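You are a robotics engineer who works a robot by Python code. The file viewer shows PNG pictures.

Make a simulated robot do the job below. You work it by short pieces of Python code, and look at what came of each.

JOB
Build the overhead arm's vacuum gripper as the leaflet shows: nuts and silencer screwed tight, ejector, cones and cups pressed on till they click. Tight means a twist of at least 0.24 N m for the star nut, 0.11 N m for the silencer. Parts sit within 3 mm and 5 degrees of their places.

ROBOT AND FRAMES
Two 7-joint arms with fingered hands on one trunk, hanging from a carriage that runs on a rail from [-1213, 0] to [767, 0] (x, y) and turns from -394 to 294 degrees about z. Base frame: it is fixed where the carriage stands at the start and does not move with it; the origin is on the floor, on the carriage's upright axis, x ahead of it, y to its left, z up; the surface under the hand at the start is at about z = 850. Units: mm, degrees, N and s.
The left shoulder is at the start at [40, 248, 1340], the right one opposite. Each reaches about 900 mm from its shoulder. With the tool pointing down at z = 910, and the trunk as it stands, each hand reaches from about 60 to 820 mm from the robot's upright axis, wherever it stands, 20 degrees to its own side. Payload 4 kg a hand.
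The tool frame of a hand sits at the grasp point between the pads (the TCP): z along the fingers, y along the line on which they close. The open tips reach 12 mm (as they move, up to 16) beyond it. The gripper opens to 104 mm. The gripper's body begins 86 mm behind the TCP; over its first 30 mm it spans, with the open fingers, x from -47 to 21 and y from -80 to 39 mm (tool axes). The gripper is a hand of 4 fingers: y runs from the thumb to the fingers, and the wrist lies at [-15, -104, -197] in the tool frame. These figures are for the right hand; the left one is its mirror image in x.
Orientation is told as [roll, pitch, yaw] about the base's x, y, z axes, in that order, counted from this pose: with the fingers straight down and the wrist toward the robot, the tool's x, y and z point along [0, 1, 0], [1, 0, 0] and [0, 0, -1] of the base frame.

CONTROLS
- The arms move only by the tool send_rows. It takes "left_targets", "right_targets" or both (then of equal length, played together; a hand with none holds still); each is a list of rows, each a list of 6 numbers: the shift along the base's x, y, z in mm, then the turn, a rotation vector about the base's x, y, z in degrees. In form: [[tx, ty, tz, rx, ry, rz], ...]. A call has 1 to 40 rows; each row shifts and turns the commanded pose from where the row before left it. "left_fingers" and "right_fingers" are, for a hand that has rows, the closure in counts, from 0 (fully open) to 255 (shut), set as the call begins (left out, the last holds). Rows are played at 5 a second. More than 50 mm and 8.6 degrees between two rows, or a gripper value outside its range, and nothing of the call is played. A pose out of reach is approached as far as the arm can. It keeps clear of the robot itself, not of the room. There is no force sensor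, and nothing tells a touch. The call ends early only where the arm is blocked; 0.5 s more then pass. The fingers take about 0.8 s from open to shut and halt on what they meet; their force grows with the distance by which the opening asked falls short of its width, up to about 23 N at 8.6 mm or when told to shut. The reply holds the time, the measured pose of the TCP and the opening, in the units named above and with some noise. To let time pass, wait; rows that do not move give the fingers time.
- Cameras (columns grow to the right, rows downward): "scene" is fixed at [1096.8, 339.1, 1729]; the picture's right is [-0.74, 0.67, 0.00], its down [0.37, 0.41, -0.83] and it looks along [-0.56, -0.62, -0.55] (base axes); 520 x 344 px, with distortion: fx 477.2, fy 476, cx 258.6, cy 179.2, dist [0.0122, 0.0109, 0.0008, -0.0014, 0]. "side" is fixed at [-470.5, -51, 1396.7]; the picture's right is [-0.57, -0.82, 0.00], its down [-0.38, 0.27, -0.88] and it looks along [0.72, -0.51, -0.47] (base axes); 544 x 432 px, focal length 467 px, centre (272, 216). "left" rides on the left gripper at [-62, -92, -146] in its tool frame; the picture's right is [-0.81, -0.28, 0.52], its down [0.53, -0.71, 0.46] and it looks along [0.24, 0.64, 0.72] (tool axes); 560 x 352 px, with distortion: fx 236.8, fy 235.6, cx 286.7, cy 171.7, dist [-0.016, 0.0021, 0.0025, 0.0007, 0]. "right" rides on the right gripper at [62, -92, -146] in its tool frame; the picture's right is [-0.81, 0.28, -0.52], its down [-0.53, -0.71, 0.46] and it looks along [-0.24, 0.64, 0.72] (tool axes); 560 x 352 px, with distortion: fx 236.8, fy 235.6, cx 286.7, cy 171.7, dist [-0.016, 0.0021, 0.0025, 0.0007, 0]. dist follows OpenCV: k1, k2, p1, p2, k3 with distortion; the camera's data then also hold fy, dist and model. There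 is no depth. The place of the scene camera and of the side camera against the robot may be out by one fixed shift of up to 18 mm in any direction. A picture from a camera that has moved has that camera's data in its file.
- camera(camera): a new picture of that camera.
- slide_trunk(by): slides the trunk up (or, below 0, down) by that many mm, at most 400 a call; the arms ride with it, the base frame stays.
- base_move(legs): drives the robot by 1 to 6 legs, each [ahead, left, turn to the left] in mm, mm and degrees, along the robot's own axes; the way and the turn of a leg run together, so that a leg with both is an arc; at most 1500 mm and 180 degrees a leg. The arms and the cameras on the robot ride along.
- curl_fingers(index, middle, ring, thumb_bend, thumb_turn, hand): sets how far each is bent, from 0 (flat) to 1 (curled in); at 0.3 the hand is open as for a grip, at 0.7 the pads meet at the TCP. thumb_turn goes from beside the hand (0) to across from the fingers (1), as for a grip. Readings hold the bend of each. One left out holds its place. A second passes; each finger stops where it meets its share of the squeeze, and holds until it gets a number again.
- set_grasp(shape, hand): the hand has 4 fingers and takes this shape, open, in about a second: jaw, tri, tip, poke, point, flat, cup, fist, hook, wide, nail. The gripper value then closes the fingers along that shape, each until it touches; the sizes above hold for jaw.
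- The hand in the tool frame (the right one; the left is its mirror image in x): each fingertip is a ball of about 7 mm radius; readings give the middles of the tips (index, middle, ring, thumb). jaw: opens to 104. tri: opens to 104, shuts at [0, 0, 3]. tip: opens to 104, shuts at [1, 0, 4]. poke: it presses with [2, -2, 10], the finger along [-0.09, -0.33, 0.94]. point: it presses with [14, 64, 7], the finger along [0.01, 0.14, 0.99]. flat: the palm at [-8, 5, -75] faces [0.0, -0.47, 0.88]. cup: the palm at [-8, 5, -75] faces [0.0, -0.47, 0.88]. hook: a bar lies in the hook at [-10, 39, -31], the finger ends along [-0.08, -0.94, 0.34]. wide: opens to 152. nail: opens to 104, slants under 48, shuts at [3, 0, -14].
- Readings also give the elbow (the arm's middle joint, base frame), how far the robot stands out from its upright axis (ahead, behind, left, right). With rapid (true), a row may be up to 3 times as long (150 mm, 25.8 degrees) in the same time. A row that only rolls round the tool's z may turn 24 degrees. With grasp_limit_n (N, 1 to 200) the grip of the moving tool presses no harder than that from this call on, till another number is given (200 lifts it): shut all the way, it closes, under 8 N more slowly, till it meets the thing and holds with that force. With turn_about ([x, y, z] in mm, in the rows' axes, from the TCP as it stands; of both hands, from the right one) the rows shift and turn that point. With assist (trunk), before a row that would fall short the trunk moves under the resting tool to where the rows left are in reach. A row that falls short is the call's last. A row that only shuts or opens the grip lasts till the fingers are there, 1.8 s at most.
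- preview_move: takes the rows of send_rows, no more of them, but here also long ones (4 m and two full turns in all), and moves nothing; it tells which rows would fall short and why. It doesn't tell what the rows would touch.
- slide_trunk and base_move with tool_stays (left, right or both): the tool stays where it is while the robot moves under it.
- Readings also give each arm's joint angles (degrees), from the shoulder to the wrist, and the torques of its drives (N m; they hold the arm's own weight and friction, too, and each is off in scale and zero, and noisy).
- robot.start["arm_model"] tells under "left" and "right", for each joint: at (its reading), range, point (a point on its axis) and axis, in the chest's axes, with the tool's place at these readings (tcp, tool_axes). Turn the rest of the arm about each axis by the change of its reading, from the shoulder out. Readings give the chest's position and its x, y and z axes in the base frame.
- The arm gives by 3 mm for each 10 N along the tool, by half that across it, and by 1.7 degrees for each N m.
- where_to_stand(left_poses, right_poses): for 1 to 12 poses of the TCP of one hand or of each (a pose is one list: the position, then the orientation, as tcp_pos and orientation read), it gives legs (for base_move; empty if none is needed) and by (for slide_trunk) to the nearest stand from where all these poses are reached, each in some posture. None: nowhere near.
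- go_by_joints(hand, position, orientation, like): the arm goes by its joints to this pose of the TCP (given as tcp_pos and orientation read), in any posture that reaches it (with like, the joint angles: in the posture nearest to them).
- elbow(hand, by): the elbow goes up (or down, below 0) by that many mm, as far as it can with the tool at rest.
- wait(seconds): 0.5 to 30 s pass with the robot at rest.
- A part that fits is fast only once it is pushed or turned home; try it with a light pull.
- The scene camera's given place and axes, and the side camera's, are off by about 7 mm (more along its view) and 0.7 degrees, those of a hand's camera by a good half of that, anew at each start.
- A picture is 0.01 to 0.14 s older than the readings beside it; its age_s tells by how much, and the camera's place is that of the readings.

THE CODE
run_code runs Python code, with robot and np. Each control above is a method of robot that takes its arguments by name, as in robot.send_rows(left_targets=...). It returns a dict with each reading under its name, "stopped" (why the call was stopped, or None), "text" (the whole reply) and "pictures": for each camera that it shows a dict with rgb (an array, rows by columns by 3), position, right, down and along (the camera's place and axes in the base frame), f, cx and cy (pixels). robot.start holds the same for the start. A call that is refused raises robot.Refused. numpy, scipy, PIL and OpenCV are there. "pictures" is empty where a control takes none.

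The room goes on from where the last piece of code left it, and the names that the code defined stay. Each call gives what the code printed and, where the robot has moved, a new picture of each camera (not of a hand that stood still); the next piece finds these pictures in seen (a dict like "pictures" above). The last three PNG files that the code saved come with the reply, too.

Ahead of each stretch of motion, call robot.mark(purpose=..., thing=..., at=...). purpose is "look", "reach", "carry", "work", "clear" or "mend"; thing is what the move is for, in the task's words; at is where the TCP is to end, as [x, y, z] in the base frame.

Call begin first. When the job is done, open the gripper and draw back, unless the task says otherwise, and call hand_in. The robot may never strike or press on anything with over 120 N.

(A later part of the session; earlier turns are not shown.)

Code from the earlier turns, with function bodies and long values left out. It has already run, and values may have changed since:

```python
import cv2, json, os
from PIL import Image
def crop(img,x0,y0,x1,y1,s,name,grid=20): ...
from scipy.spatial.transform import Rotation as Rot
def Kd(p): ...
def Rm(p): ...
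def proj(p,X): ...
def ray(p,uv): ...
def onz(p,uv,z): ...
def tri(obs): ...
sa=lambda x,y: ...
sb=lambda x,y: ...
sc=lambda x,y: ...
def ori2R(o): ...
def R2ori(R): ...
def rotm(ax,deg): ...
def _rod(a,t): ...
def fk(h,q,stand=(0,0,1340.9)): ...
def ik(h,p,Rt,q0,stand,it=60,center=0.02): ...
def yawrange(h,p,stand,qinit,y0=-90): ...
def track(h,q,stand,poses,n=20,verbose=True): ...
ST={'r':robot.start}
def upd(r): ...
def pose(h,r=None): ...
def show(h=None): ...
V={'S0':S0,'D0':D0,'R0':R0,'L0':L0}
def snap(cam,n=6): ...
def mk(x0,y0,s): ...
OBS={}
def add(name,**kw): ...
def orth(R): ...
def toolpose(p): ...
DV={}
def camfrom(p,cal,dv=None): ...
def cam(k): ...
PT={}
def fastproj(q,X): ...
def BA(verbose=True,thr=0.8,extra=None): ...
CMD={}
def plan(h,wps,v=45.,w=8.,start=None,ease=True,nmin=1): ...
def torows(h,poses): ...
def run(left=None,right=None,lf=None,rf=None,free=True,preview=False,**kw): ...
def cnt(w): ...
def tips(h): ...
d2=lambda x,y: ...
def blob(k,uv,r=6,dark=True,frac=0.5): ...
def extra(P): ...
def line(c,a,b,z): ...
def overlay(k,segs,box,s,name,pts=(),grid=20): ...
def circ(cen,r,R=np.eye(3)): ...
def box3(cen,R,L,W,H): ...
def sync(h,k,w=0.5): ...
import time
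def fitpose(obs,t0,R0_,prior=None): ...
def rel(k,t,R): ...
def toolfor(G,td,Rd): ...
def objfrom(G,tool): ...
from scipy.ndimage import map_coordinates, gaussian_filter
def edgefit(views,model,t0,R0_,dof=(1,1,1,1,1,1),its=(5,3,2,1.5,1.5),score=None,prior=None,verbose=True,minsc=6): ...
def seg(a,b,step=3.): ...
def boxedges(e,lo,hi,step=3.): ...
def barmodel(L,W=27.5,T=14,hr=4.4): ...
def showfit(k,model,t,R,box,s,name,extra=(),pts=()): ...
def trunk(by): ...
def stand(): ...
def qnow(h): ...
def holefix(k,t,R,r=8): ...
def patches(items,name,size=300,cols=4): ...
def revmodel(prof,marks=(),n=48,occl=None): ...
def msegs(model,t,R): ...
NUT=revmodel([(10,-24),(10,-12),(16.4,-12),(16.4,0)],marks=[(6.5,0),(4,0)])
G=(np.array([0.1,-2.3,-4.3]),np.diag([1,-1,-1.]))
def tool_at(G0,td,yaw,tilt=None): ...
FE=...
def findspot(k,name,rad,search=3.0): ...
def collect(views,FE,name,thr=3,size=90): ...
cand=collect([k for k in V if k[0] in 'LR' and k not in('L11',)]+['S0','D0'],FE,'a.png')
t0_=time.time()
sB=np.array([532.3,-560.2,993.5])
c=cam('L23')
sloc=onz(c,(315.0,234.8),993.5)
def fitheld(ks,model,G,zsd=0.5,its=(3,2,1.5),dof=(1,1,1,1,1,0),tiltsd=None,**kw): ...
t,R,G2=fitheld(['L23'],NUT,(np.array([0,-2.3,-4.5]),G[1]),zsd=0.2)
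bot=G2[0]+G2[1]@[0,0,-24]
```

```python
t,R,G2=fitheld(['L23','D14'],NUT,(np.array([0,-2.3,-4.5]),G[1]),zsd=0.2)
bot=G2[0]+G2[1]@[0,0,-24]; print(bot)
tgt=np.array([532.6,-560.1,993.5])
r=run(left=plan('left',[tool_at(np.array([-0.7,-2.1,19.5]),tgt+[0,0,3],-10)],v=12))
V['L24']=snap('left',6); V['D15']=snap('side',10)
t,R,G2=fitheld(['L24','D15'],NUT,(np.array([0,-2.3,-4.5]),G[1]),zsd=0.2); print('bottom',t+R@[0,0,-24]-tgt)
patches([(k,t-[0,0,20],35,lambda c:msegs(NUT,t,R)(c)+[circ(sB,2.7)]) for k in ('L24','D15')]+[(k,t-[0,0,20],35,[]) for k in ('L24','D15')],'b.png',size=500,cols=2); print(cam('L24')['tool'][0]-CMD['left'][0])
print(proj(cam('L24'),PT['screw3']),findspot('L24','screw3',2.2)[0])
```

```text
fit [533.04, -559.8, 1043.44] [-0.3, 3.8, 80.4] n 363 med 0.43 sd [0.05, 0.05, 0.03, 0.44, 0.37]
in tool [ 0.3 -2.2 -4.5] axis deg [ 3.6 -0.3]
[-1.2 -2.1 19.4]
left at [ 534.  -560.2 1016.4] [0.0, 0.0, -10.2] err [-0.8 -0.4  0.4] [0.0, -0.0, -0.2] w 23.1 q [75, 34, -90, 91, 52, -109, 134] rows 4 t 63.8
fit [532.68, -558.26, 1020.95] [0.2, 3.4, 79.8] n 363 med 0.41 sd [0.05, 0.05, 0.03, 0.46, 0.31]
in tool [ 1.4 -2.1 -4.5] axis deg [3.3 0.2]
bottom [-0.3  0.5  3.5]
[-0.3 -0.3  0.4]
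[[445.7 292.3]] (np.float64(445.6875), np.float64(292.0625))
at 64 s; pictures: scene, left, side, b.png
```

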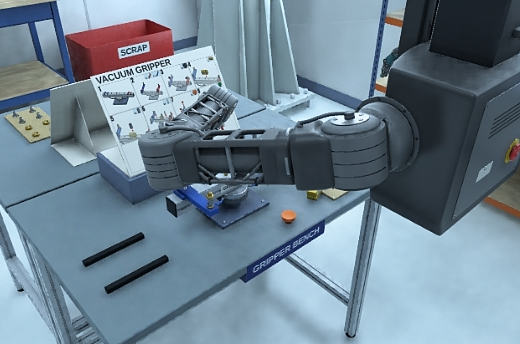

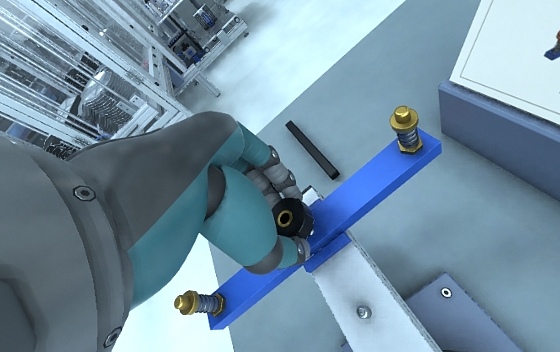

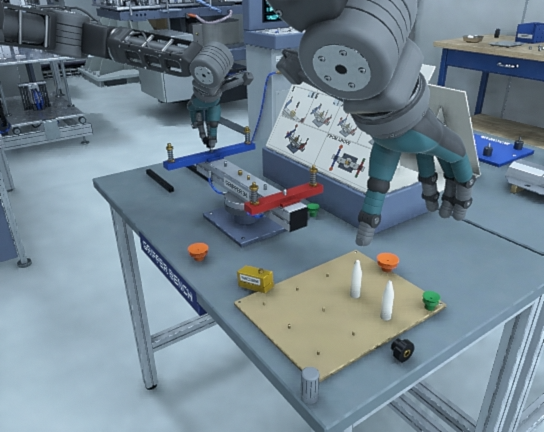

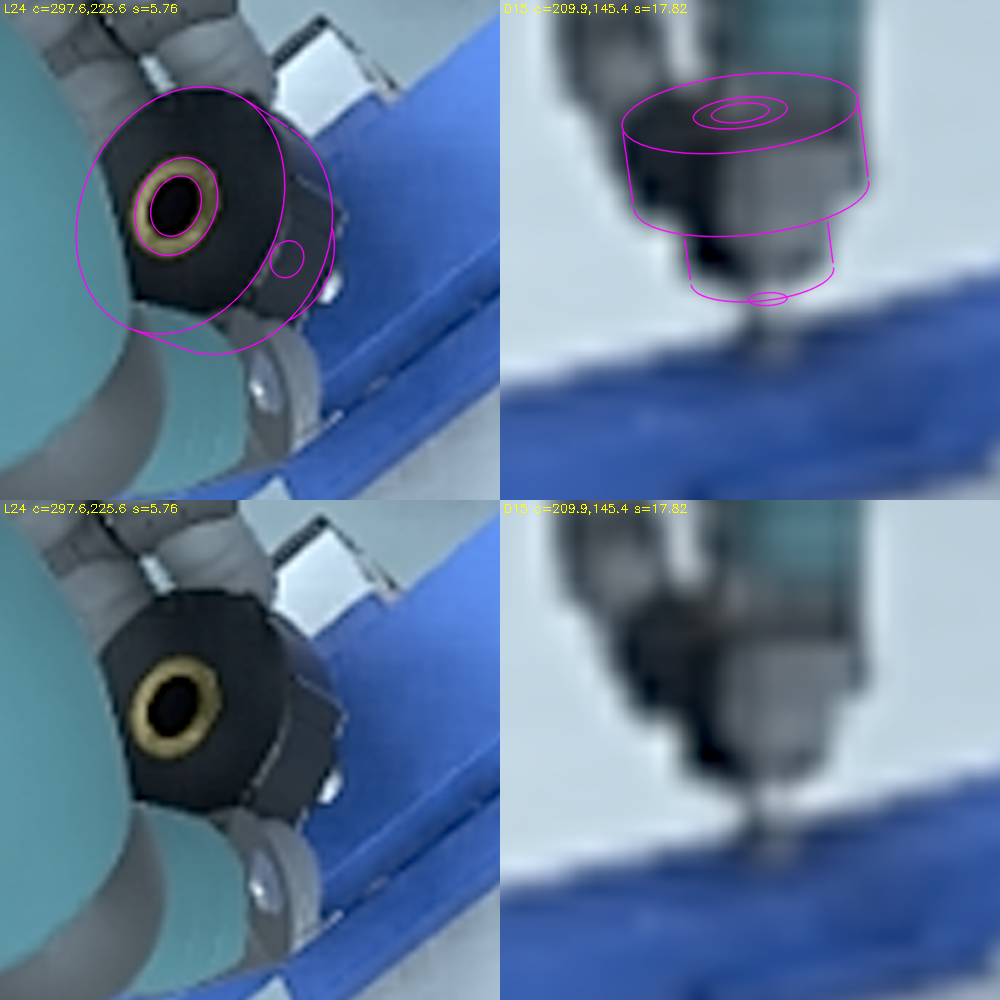

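```python
sync('left','L24',0.7)
def upright(R):
    "smallest turn that makes the z axis of R vertical"
    a=np.cross(R[:,2],[0,0,1]); return Rot.from_rotvec(a/np.linalg.norm(a)*np.arcsin(np.linalg.norm(a))).as_matrix()@R if np.linalg.norm(a)>1e-9 else R
G=G2; Rn=Rot.from_rotvec(0.8*Rot.from_matrix(upright(R)@R.T).as_rotvec()).as_matrix()@R
Gb=(G[0]+G[1]@[0,0,-24],G[1])
robot.mark(purpose='work',thing='star nut',at=[534,-560,1008])
r=run(left=plan('left',[toolfor(Gb,tgt+[0,0,1],Rn),toolfor(Gb,tgt+[0,0,-5],Rn)],v=2.5,w=3,ease=False)); print(r['left_fingertips'],r['left_joint torques'])
V['L25']=snap('left',6); V['D16']=snap('side',10)
t,R,G2=fitheld(['L25','D16'],NUT,G,zsd=0.4); print('bottom',t+R@[0,0,-24]-tgt)
patches([(k,t-[0,0,20],35,lambda c:msegs(NUT,t,R)(c)+[circ(sB,2.7)]) for k in ('L25','D16')]+[(k,t-[0,0,20],35,[]) for k in ('L25','D16')],'b.png',size=400,cols=4); print(cam('L25')['tool'][0]-CMD['left'][0])
```

```text
left at [ 535.3 -560.5 1008.9] [2.8, -0.3, -10.3] err [0.8 0.9 1. ] [0.13, -0.2, -0.1] w 23.4 q [77, 32, -93, 88, 55, -108, 133] rows 4 t 65.0
[[-7.0, 17.4, 4.1], [8.1, 16.8, 4.2], [25.1, -4.6, -66.3], [1.0, -23.6, 3.0]] [17.35, 0.3, 8.42, 1.06, -0.39, -0.38, -0.01]
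fit [533.13, -559.45, 1013.09] [-1.5, 3.9, 79.7] n 359 med 0.42 sd [0.06, 0.05, 0.06, 0.47, 0.4]
in tool [ 1.1 -2.2 -4.6] axis deg [ 6.6 -1.3]
bottom [ 0.9 -1.1 -4.3]
[0.7 0.7 0.6]
at 65 s; pictures: scene, left, side, b.png
```

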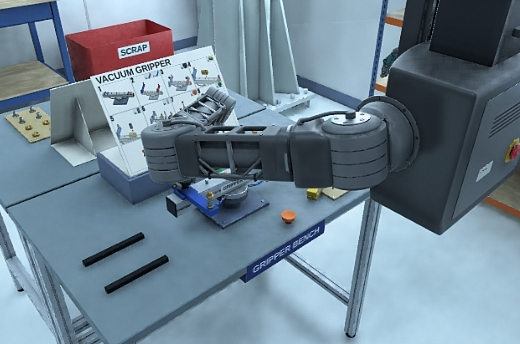

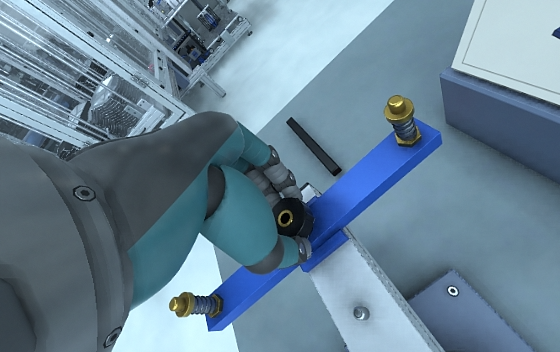

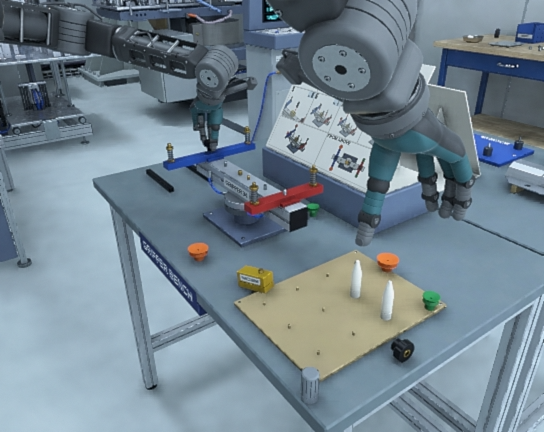

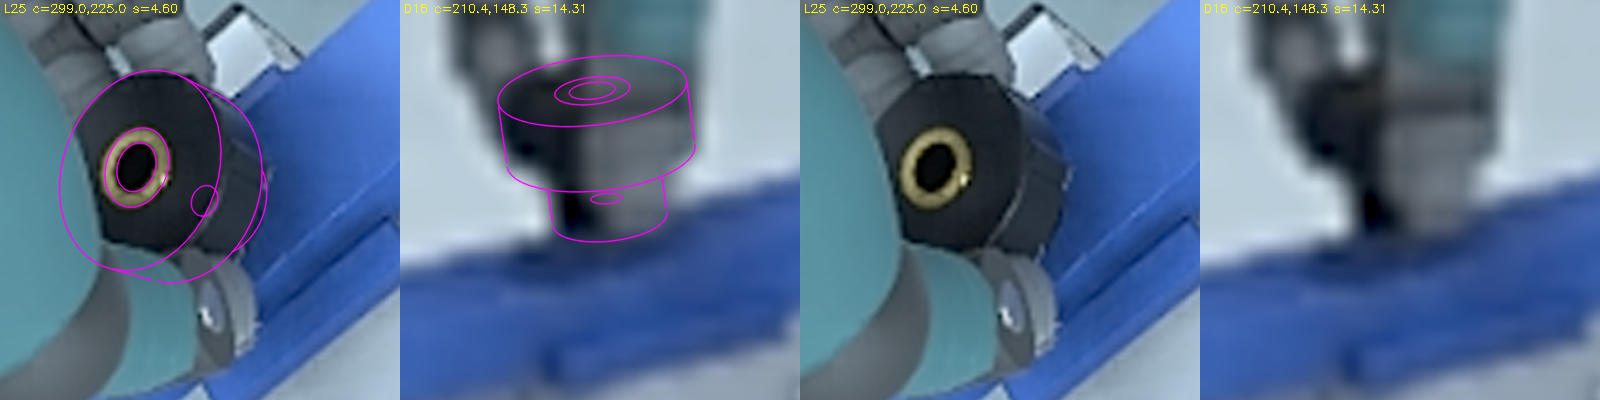

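```python
for k in ('L20','L21'):
    tt,Rt=cam(k)['tool']; t_,R_=edgefit([cam(k)],NUT,[50,-429,880.3],np.eye(3),dof=(1,1,0,1,1,0),its=(3,2,1.5)); print(k,np.degrees((Rt.T@R_)[:2,2]))
Image.fromarray(np.hstack([cv2.resize(V[k]['rgb'][180:260,255:335],None,fx=4,fy=4,interpolation=cv2.INTER_CUBIC) for k in ('L21','L22','L24','L25')])).save('a.png')
```

```text
fit [49.86, -428.99, 880.3] [-1.1, -0.5, -0.0] n 181 med 0.29 sd [0.05, 0.05, 0.66, 0.88]
L20 [-1.  -0.1]
fit [50.78, -428.58, 880.3] [2.3, 2.8, 0.1] n 176 med 0.34 sd [0.04, 0.05, 0.39, 0.56]
L21 [ 3.5 -1.3]
at 65 s; pictures: a.png
```

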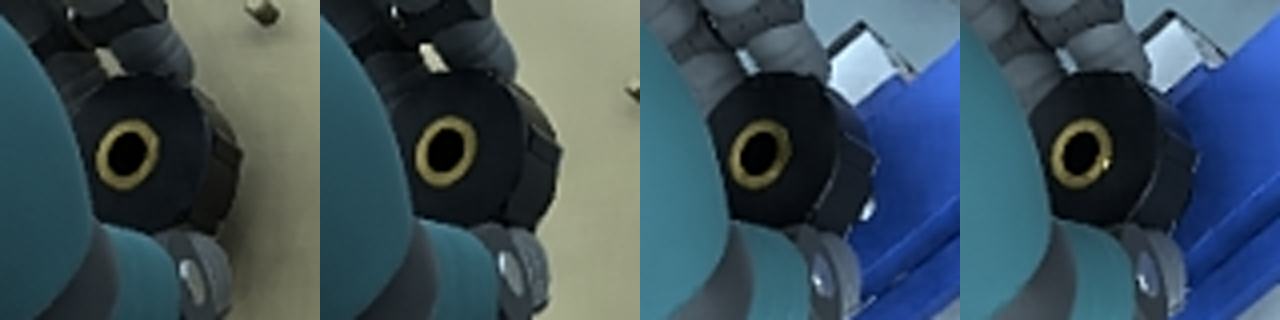

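```python
G0=np.array([0.6,-2.2,-4.6]); axB=np.array([532.6,-560.1])
def stroke(G0,ax,y0,y1,z0,z1,w=18.,ease=True):
    n=int(np.ceil(abs(y1-y0)/w))+(1 if ease else 0); wts=np.ones(n)
    if ease and n>=4: wts[0]=0.5; wts[-1]=0.5
    u=np.cumsum(wts)/wts.sum()
    return [tool_at(G0,[ax[0],ax[1],z0+(z1-z0)*x],y0+(y1-y0)*x) for x in u]
def state(h,ax,G0):
    t,R=pose(h); print('  nut top',t+R@G0,'tips',ST['r'][h+'_fingertips'],'tau',ST['r'][h+'_joint torques'])
ps=[tool_at(G0,[axB[0],axB[1],1011.5],-10)]
r=run(left=ps+ps); state('left',axB,G0)
try:
    r=run(left=stroke(G0,axB,-10,-130,1011.5,1010.5,w=14))
except robot.Refused as e:
    print(e); r=run(left=stroke(G0,axB,-10,-130,1011.5,1010.5,w=8.4))
state('left',axB,G0)
V['L26']=snap('left',4); V['D17']=snap('side',8)
t,R,G2=fitheld(['L26'],NUT,(G0,np.diag([1,-1,-1.])),zsd=0.4,tiltsd=0.5)
patches([(k,t-[0,0,15],35,[]) for k in ('L25','L26','D16','D17')],'b.png',size=400,cols=4); print(cam('L26')['tool'][0]-CMD['left'][0])
```

```text
left at [ 535.2 -560.2 1008.6] [0.3, -0.2, -10.4] err [0.5 0.9 1.7] [0.26, -0.25, -0.4] w 22.8 q [77, 33, -93, 90, 53, -107, 135] rows 2 t 65.8
  nut top [ 533.1 -559.2 1013.2] tips [[-9.2, 16.9, 4.0], [8.1, 16.8, 4.2], [25.1, -4.6, -66.3], [1.0, -23.6, 3.0]] tau [16.2, -0.28, 7.37, 0.45, -0.01, -0.14, -0.11]
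left at [ 530.8 -561.6 1006.8] [0.5, -0.3, -129.9] err [ 0.1 -0.2  0.9] [-0.55, -0.19, 0.1] w 21.4 q [91, 58, -111, 102, 82, -33, 6] rows 10 t 68.3
  nut top [ 532.7 -560.3 1011.4] tips [[-8.3, 16.7, 4.1], [8.1, 16.8, 4.2], [25.1, -4.6, -66.3], [0.0, -23.6, 2.6]] tau [13.07, -0.4, 7.89, -0.18, 0.29, 0.14, -0.11]
fit [533.1, -560.64, 1011.67] [-0.3, -0.4, -39.9] n 168 med 0.19 sd [0.05, 0.07, 0.06, 0.07, 0.07]
in tool [ 0.7 -2.1 -4.6] axis deg [ 0. -0.]
[ 0.5 -0.5  1.1]
at 68 s; pictures: scene, left, side, b.png
```

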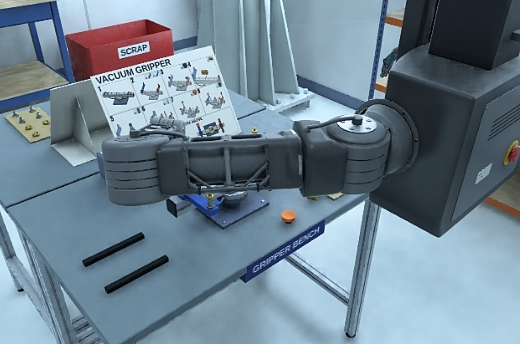

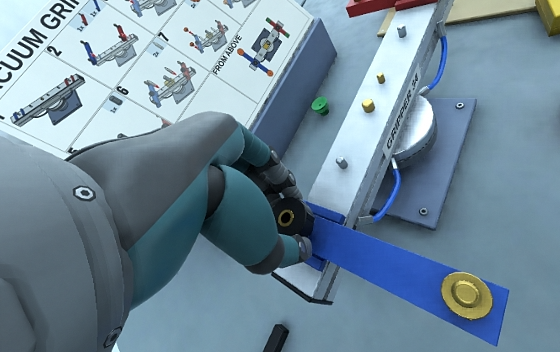

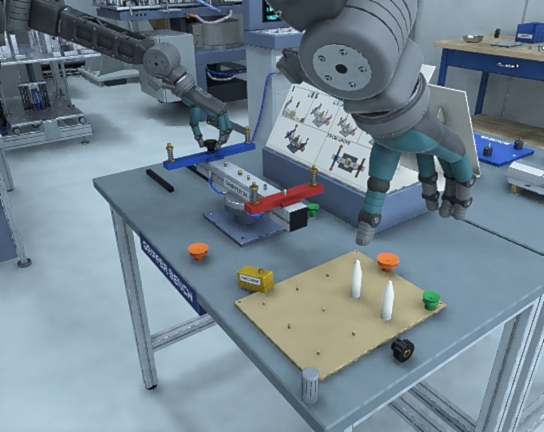

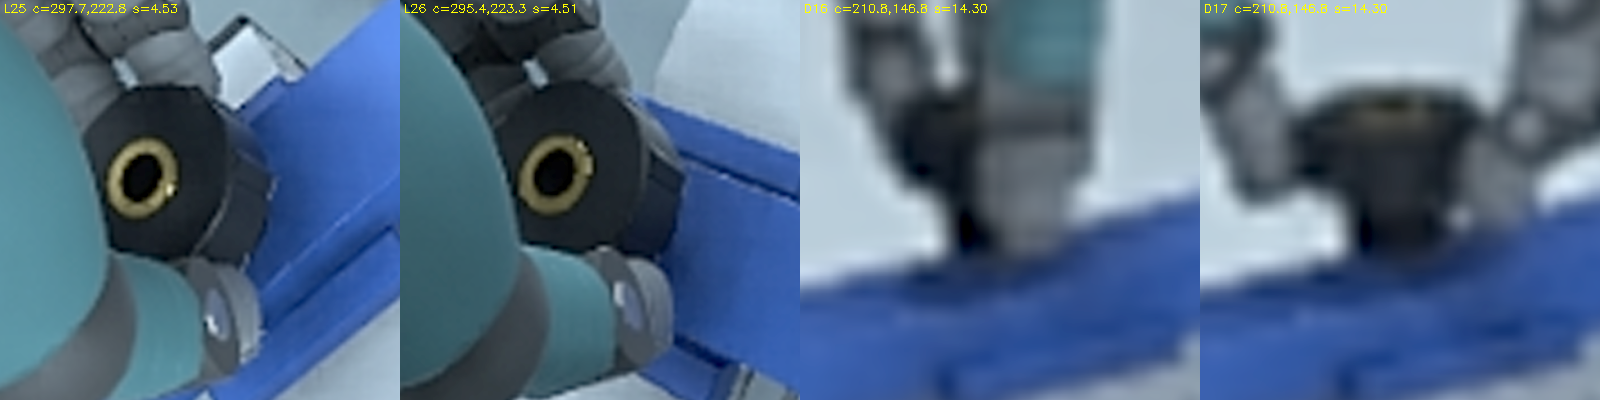

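```python
axB=np.array([532.2,-560.1])
r=run(left=stroke(G0,axB,-130,-245,1010.5,1009,w=14)); state('left',axB,G0); print(r.get("left joints allow a turn about the tool's z of"))
V['L27']=snap('left',4); V['D18']=snap('side',8)
t,R,G2=fitheld(['L27'],NUT,(G0,np.diag([1,-1,-1.])),zsd=0.4,tiltsd=0.5)
patches([(k,t-[0,0,15],35,[]) for k in ('L26','L27','D17','D18')],'b.png',size=400,cols=4); print(cam('L27')['tool'][0]-CMD['left'][0])
```

```text
left at [ 531.5 -557.3 1006.9] [0.4, -0.4, 115.0] err [-0.3  0.6  2.5] [0.19, 0.53, 0.0] w 21.4 q [81, 26, -97, 50, 118, -102, -132] rows 10 t 70.9
  nut top [ 531.9 -559.6 1011.5] tips [[-8.3, 16.7, 4.1], [7.7, 17.0, 4.1], [25.1, -4.6, -66.3], [-0.1, -22.8, 3.1]] tau [16.69, 0.07, 5.52, 0.22, 0.44, 0.21, -0.22]
[50.0, -110.0]
fit [531.99, -559.37, 1011.56] [-0.3, -0.4, -155.0] n 164 med 0.16 sd [0.06, 0.05, 0.06, 0.07, 0.07]
in tool [ 0.6 -1.8 -4.6] axis deg [0. 0.]
[-0.1  0.4  2.5]
at 71 s; pictures: scene, left, side, b.png
```

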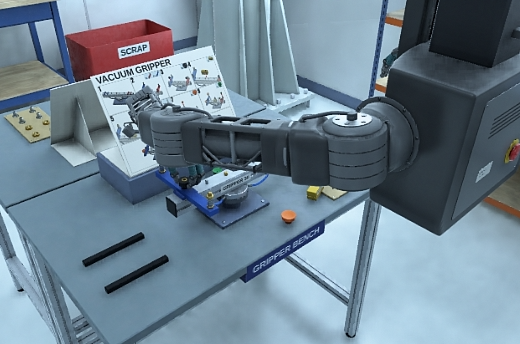

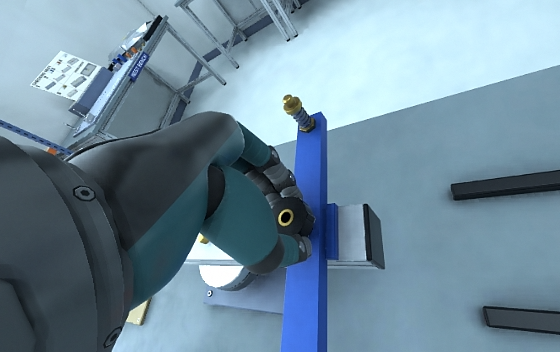

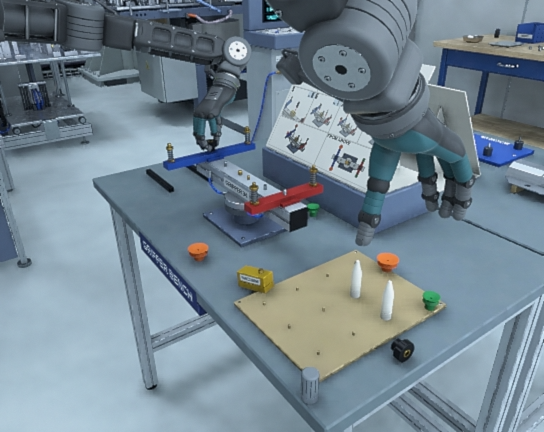

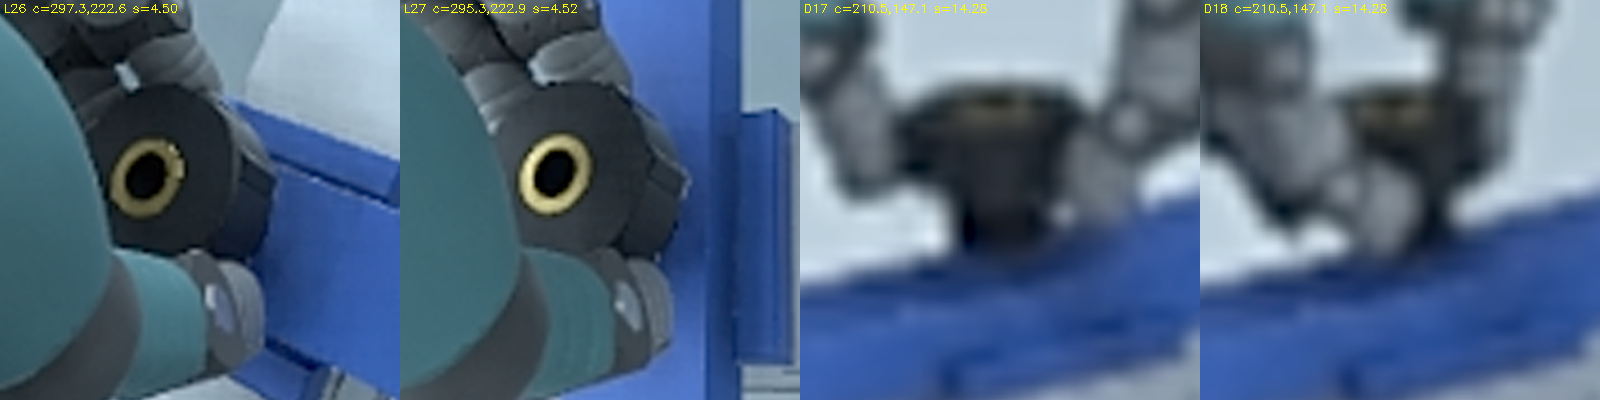

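```python
def windback(h,G0,ax,y0,y1,z,openw=52,w=21):
    ps=[tool_at(G0,[ax[0],ax[1],z],y0)]*2+stroke(G0,ax,y0,y1,z,z,w=w)
    return run(**{h:ps,h[0]+'f':cnt(openw)})
def grip(h,**kw): return run(**{h:[tuple(CMD[h])],h[0]+'f':255},**kw)
G0=np.array([0.3,-2.2,-4.6])
r=windback('left',G0,axB,-245,-5,1011.0)
V['L28']=snap('left',4); V['D19']=snap('side',8)
t,R=edgefit([cam('L28')],NUT,[532.4,-560.1,1011],np.eye(3),dof=(1,1,0,0,0,0),its=(3,2,1.5))
c=cam('L28'); uv=findspot.__call__ and proj(c,t)[0]; o,v=ray(c,uv); s=((np.array([532.4,-560.1])-o[:2])@v[:2])/(v[:2]@v[:2]); print('top on axis',o+s*v)
r=grip('left'); state('left',axB,G0)
V['L29']=snap('left',3)
r=run(left=stroke(G0,axB,-5,-245,1010.3,1009.3,w=18)); state('left',axB,G0)
V['L30']=snap('left',3); V['D20']=snap('side',8)
patches([(k,t-[0,0,15],35,[]) for k in ('L28','L29','L30','D20')],'b.png',size=400,cols=4)
```

```text
left at [ 532.5 -560.3 1006.4] [0.1, -0.5, -4.8] err [-1.9  0.3  0. ] [0.06, -0.51, 0.2] w 52.1 q [82, 31, -100, 87, 60, -106, 141] rows 15 t 74.6
fit [533.57, -559.35, 1011.0] [0.0, 0.0, 0.0] n 175 med 0.27 sd [0.04, 0.04]
top on axis [ 532.4 -560.  1012.8]
left at [ 532.6 -560.1 1005.9] [0.2, -0.4, -5.1] err [-1.8  0.5 -0.5] [0.16, -0.42, -0.1] w 26.2 q [82, 31, -100, 87, 60, -106, 141] rows 1 t 76.1
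  nut top [ 530.4 -559.6 1010.5] tips [[-9.7, 18.8, 3.7], [8.8, 19.1, 4.5], [24.8, -7.5, -57.7], [-0.1, -22.2, 3.7]] tau [18.37, 0.28, 8.68, -0.29, -0.4, -0.79, -0.01]
left at [ 530.5 -559.5 1005.2] [0.6, -0.3, 115.4] err [-1.  -1.5  0.5] [0.02, 0.67, 0.4] w 21.5 q [81, 26, -98, 50, 120, -101, -133] rows 15 t 79.8
  nut top [ 531.2 -561.6 1009.8] tips [[-8.5, 17.1, 4.6], [9.3, 17.1, 3.5], [25.3, -5.6, -65.6], [-1.7, -23.3, 2.3]] tau [19.72, -1.88, 6.75, 0.59, 1.13, -0.35, -0.12]
at 80 s; pictures: scene, side, b.png
```

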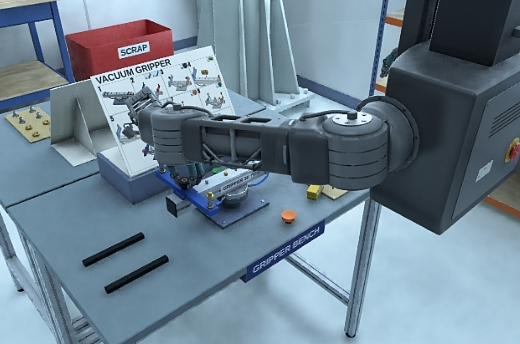

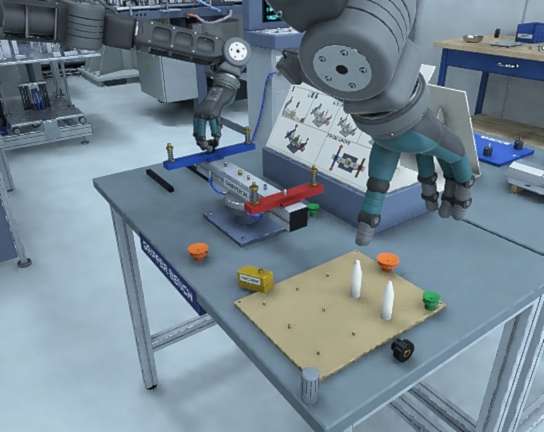

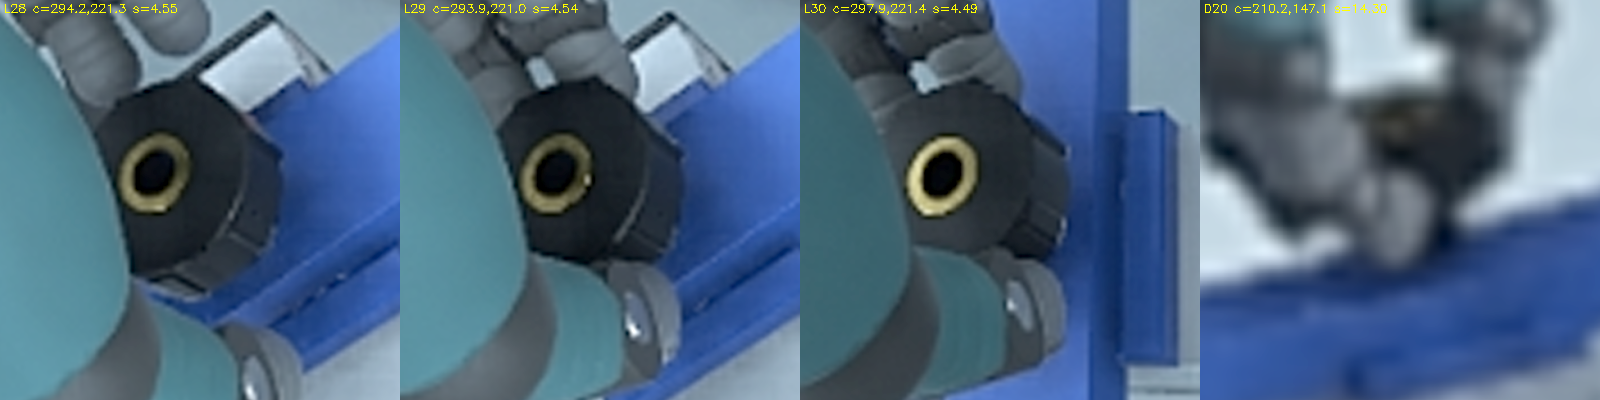

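```python
def ringc(k,t):
    "centre of the brass ring in the picture"
    c=cam(k); uv=proj(c,t)[0]; x,y=int(round(uv[0])),int(round(uv[1])); r=14
    w=cv2.resize(c['rgb'][y-r:y+r+1,x-r:x+r+1].astype(np.float32),None,fx=6,fy=6,interpolation=cv2.INTER_CUBIC); s=(w[...,0]+w[...,1])/2-w[...,2]
    m=(s>12).astype(np.uint8); cs,_=cv2.findContours(m,cv2.RETR_EXTERNAL,cv2.CHAIN_APPROX_NONE); cn=max(cs,key=cv2.contourArea); h=cv2.convexHull(cn); M=cv2.moments(h)
    return np.array([x-r+(M['m10']/M['m00']+0.5)/6-0.5,y-r+(M['m01']/M['m00']+0.5)/6-0.5])
def onaxis(c,uv,ax):
    o,v=ray(c,uv); s=((np.array(ax[:2])-o[:2])@v[:2])/(v[:2]@v[:2]); return o+s*v
def nutheight(k,ax,model,yawbar,z=1010):
    c=cam(k); tb,Rb=edgefit([c],model,[ax[0],ax[1],983.3],rotm([0,0,1],yawbar),dof=(1,1,0,0,0,1),its=(3,2,1.5),verbose=False)
    X=onaxis(c,ringc(k,[ax[0],ax[1],z]),tb); print(k,'bar',tb.round(2).tolist(),round(Rot.from_matrix(Rb).as_euler('xyz',degrees=True)[2],1),'nut top',X.round(2).tolist()); return X
BM2=lambda e:boxedges(e,[-124,-14,-14],[124,14,0],3)
r=windback('left',G0,axB,-245,-5,1010.0)
V['L31']=snap('left',4)
for k in ('L25','L26','L27','L28','L29','L30','L31'): nutheight(k,axB,BM2,-89.5)
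r=grip('left'); state('left',axB,G0)
V['L32']=snap('left',3)
r=run(left=stroke(G0,axB,-5,-245,1009.5,1008.5,w=18)); state('left',axB,G0)
V['L33']=snap('left',3); V['D21']=snap('side',8); nutheight('L33',axB,BM2,-89.5)
patches([(k,t-[0,0,15],35,[]) for k in ('L31','L32','L33','D21')],'b.png',size=400,cols=4)
```

```text
left at [ 533.4 -560.2 1004.3] [0.1, -0.5, -4.9] err [-1.   0.4 -1.1] [0.06, -0.51, 0.1] w 51.8 q [84, 31, -104, 87, 63, -103, 142] rows 15 t 84.5
L25 bar [533.14, -559.84, 983.3] -89.1 nut top [532.9, -559.38, 1013.38]
L26 bar [533.07, -559.04, 983.3] -89.2 nut top [533.26, -559.05, 1013.55]
L27 bar [532.34, -557.91, 983.3] -89.1 nut top [531.52, -559.32, 1010.99]
L28 bar [532.62, -560.36, 983.3] -89.1 nut top [532.23, -559.67, 1012.72]
L29 bar [532.34, -560.7, 983.3] -89.1 nut top [531.95, -560.01, 1012.66]
L30 bar [531.22, -557.46, 983.3] -89.2 nut top [530.21, -559.22, 1009.97]
L31 bar [533.13, -561.05, 983.3] -89.2 nut top [532.52, -559.96, 1011.75]
left at [ 533.4 -559.8 1004.3] [0.3, -0.4, -5.1] err [-1.   0.8 -1.1] [0.26, -0.42, -0.1] w 23.2 q [84, 31, -104, 87, 63, -103, 142] rows 1 t 87.2
  nut top [ 531.2 -559.3 1008.9] tips [[-8.2, 19.0, 4.1], [8.3, 17.6, 5.4], [24.8, -4.9, -64.9], [-1.9, -21.5, 3.2]] tau [20.13, -0.69, 9.58, -0.37, -0.55, -0.5, 0.0]
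left at [ 531.  -558.5 1003.3] [0.4, -0.2, 115.0] err [-0.5 -0.5 -0.6] [0.01, 0.45, 0.0] w 21.3 q [82, 26, -99, 50, 120, -100, -133] rows 15 t 90.9
  nut top [ 531.7 -560.6 1007.9] tips [[-8.1, 17.6, 4.3], [9.8, 16.0, 4.0], [25.5, -4.6, -65.7], [-2.7, -23.4, 2.9]] tau [20.93, -1.92, 8.24, 0.39, 1.29, -0.29, -0.3]
L33 bar [532.15, -558.85, 983.3] -89.1 nut top [531.46, -560.04, 1009.49]
at 91 s; pictures: scene, side, b.png
```

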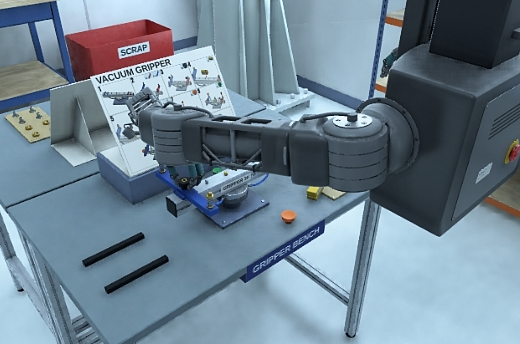

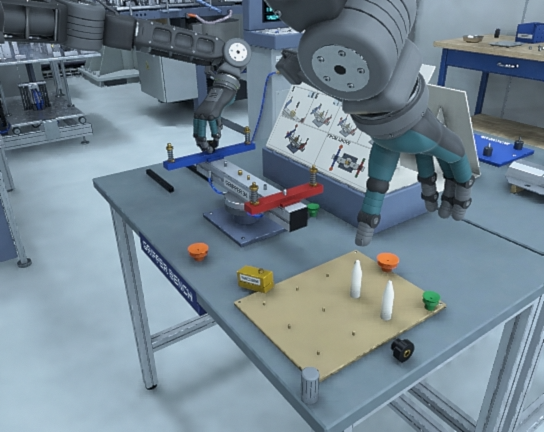

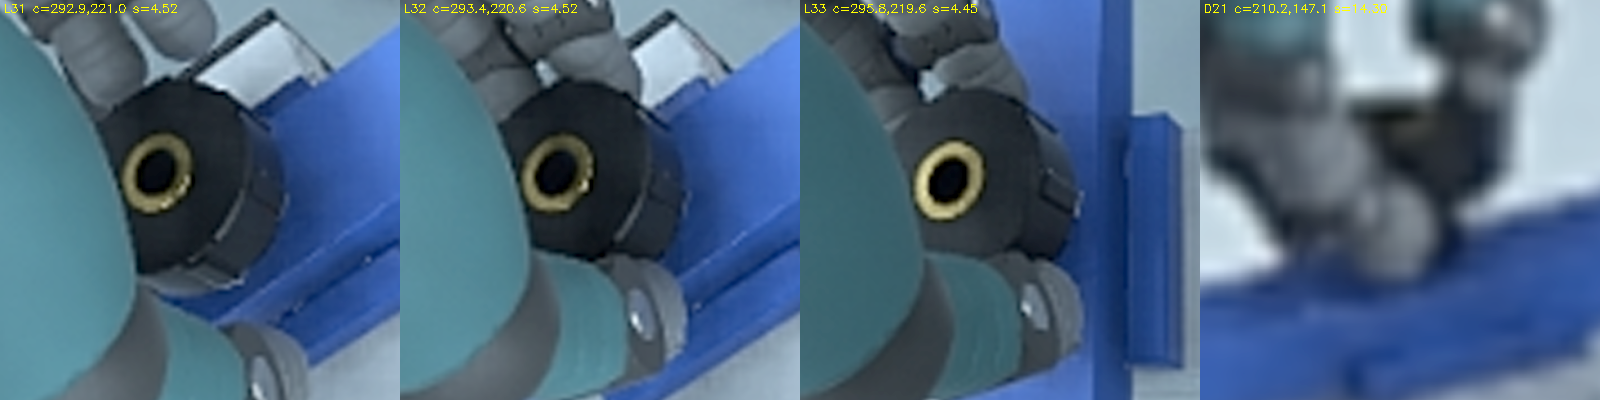

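```python
NV=[34]
def shot(h,n=4):
    k='%s%d'%({'left':'L','right':'R','side':'D','scene':'S'}[h],NV[0]); NV[0]+=1; V[k]=snap(h,n); return k
def cycle(h,ax,ya,yb,yprev,z,model,dz=0.85,pre=0.4,G0=G0,name='b.png'):
    windback(h,G0,ax,yprev,ya,z); k1=shot(h); nutheight(k1,ax,model,-89.5)
    grip(h); state(h,ax,G0); k2=shot(h,3)
    run(**{h:stroke(G0,ax,ya,yb,z-pre,z-pre-dz,w=18)}); state(h,ax,G0)
    k3=shot(h,3); k4=shot('side',6); nutheight(k3,ax,model,-89.5)
    patches([(k,[ax[0],ax[1],z-12],32,[]) for k in (k1,k2,k3,k4)],name,size=400,cols=4)
cycle('left',axB,-5,-245,-245,1009.8,BM2)
```

```text
left at [ 533.  -560.5 1005.1] [-0.1, -0.5, -4.8] err [-1.4  0.1 -0.1] [-0.14, -0.49, 0.2] w 52.2 q [85, 31, -104, 87, 64, -103, 143] rows 15 t 94.9
L34 bar [533.2, -560.58, 983.3] -89.1 nut top [532.67, -559.64, 1010.7]
left at [ 532.8 -560.3 1004.7] [0.0, -0.3, -5.0] err [-1.6  0.3 -0.5] [-0.03, -0.3, -0.0] w 24.6 q [85, 31, -105, 87, 64, -103, 143] rows 1 t 96.6
  nut top [ 530.6 -559.8 1009.3] tips [[-10.2, 18.4, 4.0], [9.5, 19.1, 2.6], [25.2, -7.1, -60.2], [-0.2, -22.1, 2.5]] tau [19.38, 0.94, 8.7, -0.02, -0.31, -0.77, -0.04]
left at [ 531.7 -558.6 1003.7] [0.4, 0.1, 115.0] err [ 0.2 -0.6 -0.2] [-0.26, 0.32, -0.0] w 22.6 q [82, 26, -100, 50, 121, -100, -133] rows 15 t 100.2
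  nut top [ 532.4 -560.7 1008.3] tips [[-10.2, 18.4, 4.0], [8.5, 17.8, 3.6], [25.8, -3.6, -65.4], [-0.4, -22.5, 3.3]] tau [19.94, -0.54, 6.66, -0.16, 0.78, 0.08, -0.25]
L36 bar [532.38, -558.1, 983.3] -89.4 nut top [531.5, -559.6, 1008.55]
at 100 s; pictures: scene, side, b.png
```

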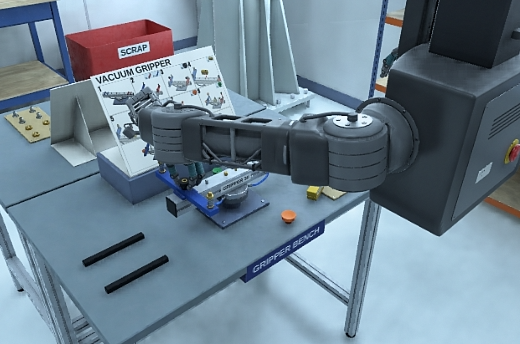

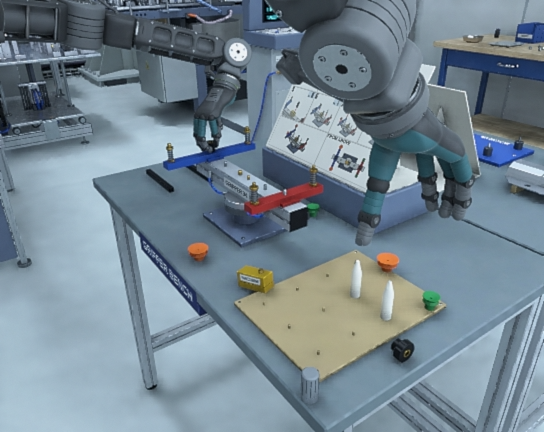

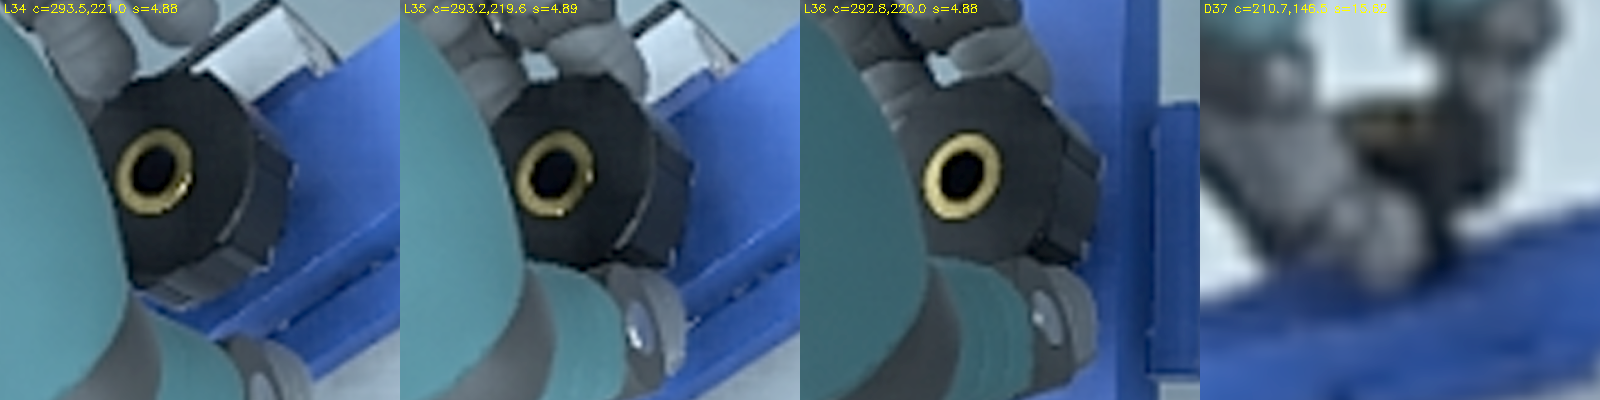

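```python
cycle('left',axB,-5,-245,-245,1009.0,BM2)
```

```text
left at [ 531.7 -560.9 1002.5] [0.1, -0.4, -4.9] err [-2.7 -0.3 -1.9] [0.07, -0.41, 0.1] w 52.1 q [85, 30, -104, 87, 64, -103, 142] rows 15 t 105.0
L38 bar [532.64, -560.52, 983.3] -89.2 nut top [532.21, -559.74, 1010.01]
left at [ 531.4 -560.7 1002. ] [0.1, -0.4, -5.0] err [-3.  -0.1 -2.4] [0.06, -0.41, 0.0] w 28.2 q [85, 30, -104, 87, 64, -103, 142] rows 1 t 106.5
  nut top [ 529.2 -560.2 1006.6] tips [[-9.1, 19.5, 3.5], [8.9, 20.7, 2.9], [25.1, -6.3, -56.7], [0.7, -20.6, 3.5]] tau [18.56, 0.07, 8.85, -0.68, -0.4, -0.92, 0.05]
left at [ 532.5 -560.8 1002.2] [0.4, -0.1, 115.5] err [ 1.  -2.8 -0.9] [-0.08, 0.4, 0.5] w 23.5 q [82, 26, -100, 50, 121, -100, -133] rows 15 t 110.2
  nut top [ 533.2 -562.9 1006.8] tips [[-7.5, 19.5, 3.8], [8.9, 18.4, 2.8], [24.3, -4.7, -66.4], [-1.6, -21.1, 2.5]] tau [19.95, -1.84, 7.78, 0.18, 1.34, -0.11, -0.28]
L40 bar [531.87, -559.47, 983.3] -89.2 nut top [531.14, -560.74, 1007.87]
at 110 s; pictures: scene, side, b.png
```

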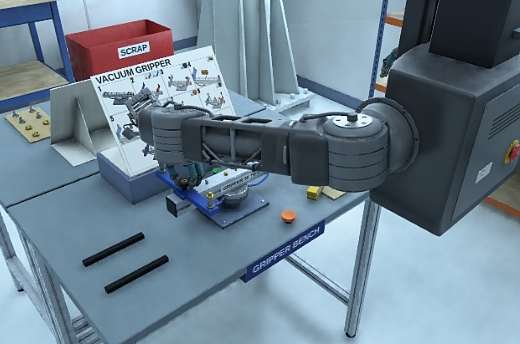

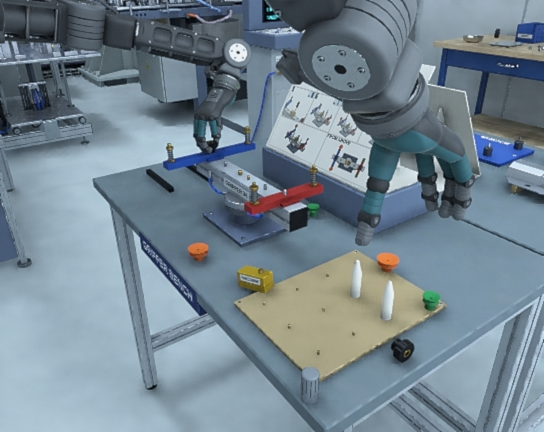

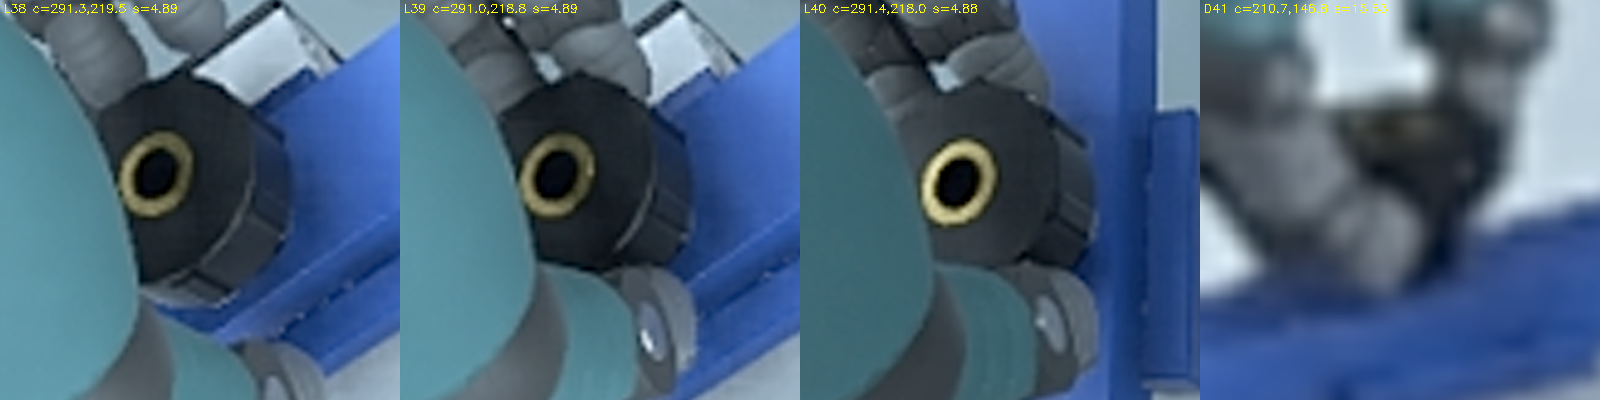

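```python
def band(k,ztop,ax,R_=16.6):
    "knob's side unwrapped over the angle in the tool frame"
    c=cam(k); tt,Rt=c['tool']; X=onz(c,ringc(k,[ax[0],ax[1],ztop]),ztop)
    a=np.radians(np.arange(-180,180,1.)); rows=[]
    for rr,dz in [(r_,0) for r_ in np.arange(13,16.6,0.5)]+[(R_,d) for d in np.arange(0,12,0.5)]+[(r_,12) for r_ in np.arange(16.6,20,0.5)]:
        e=np.c_[np.cos(a)*(-1 if c['cam']=='left' else 1),np.sin(a),0*a]@Rt.T; P_=X+rr*e-[0,0,dz]; uv=fastproj(c,P_)
        rows.append(np.stack([map_coordinates(c['rgb'][...,j].astype(float),[uv[:,1],uv[:,0]],order=3) for j in range(3)],-1))
    return np.array(rows)[:,90:260]
def bands(ks,ztop,ax,name):
    ims=[]
    for k in ks:
        b=np.clip(255*(np.clip(band(k,ztop,ax),0,255)/160.)**0.7,0,255).astype(np.uint8); b=cv2.resize(b,None,fx=5,fy=3,interpolation=cv2.INTER_LINEAR)
        for d in range(-90,80,10): cv2.line(b,((d+90)*5,0),((d+90)*5,6),(255,255,0),1)
        cv2.putText(b,k,(2,20),0,0.5,(255,255,0),1); ims.append(b)
    Image.fromarray(np.vstack(ims)).save(name)
h='left'; z=1009.0
windback(h,G0,axB,-245,-5,z); k1=shot(h); nutheight(k1,axB,BM2,-89.5)
grip(h); state(h,axB,G0); k2=shot(h,3)
run(left=stroke(G0,axB,-5,-125,z-0.3,z-0.7,w=18)); state(h,axB,G0); k3=shot(h,3); k4=shot('side',8)
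patches([(k,[axB[0],axB[1],z-12],32,[]) for k in (k1,k2,k3,k4)],'b.png',size=400,cols=4)
bands(['L32','L33','L39','L40',k2,k3],1008.5,axB,'a.png')
```

```text
left at [ 532.6 -561.5 1003.3] [0.1, -0.5, -4.9] err [-1.8 -0.9 -1.1] [0.06, -0.51, 0.1] w 51.7 q [82, 31, -101, 86, 61, -104, 142] rows 15 t 114.1
L42 bar [533.76, -561.21, 983.3] -89.2 nut top [533.18, -560.19, 1009.45]
left at [ 531.9 -562.3 1003.1] [0.1, -0.4, -5.0] err [-2.5 -1.7 -1.3] [0.06, -0.41, 0.0] w 25.6 q [82, 31, -101, 86, 61, -104, 142] rows 1 t 115.8
  nut top [ 529.7 -561.8 1007.7] tips [[-9.3, 19.5, 5.0], [8.5, 20.2, 4.1], [25.2, -6.6, -59.5], [-1.0, -21.8, 3.0]] tau [18.56, 0.15, 8.52, 0.9, -0.05, -0.78, -0.16]
left at [ 528.1 -561.  1002. ] [0.3, 0.0, -125.0] err [-2.6  0.7 -1.7] [-0.17, -0.25, -0.0] w 22.0 q [99, 55, -123, 102, 76, -28, 20] rows 8 t 118.0
  nut top [ 529.6 -559.4 1006.6] tips [[-9.0, 15.7, 3.6], [9.3, 18.0, 3.5], [25.0, -3.8, -65.4], [-1.0, -23.5, 2.5]] tau [16.64, -3.45, 10.71, -0.62, -0.06, 1.54, 0.0]
at 118 s; pictures: scene, left, side, b.png, a.png
```

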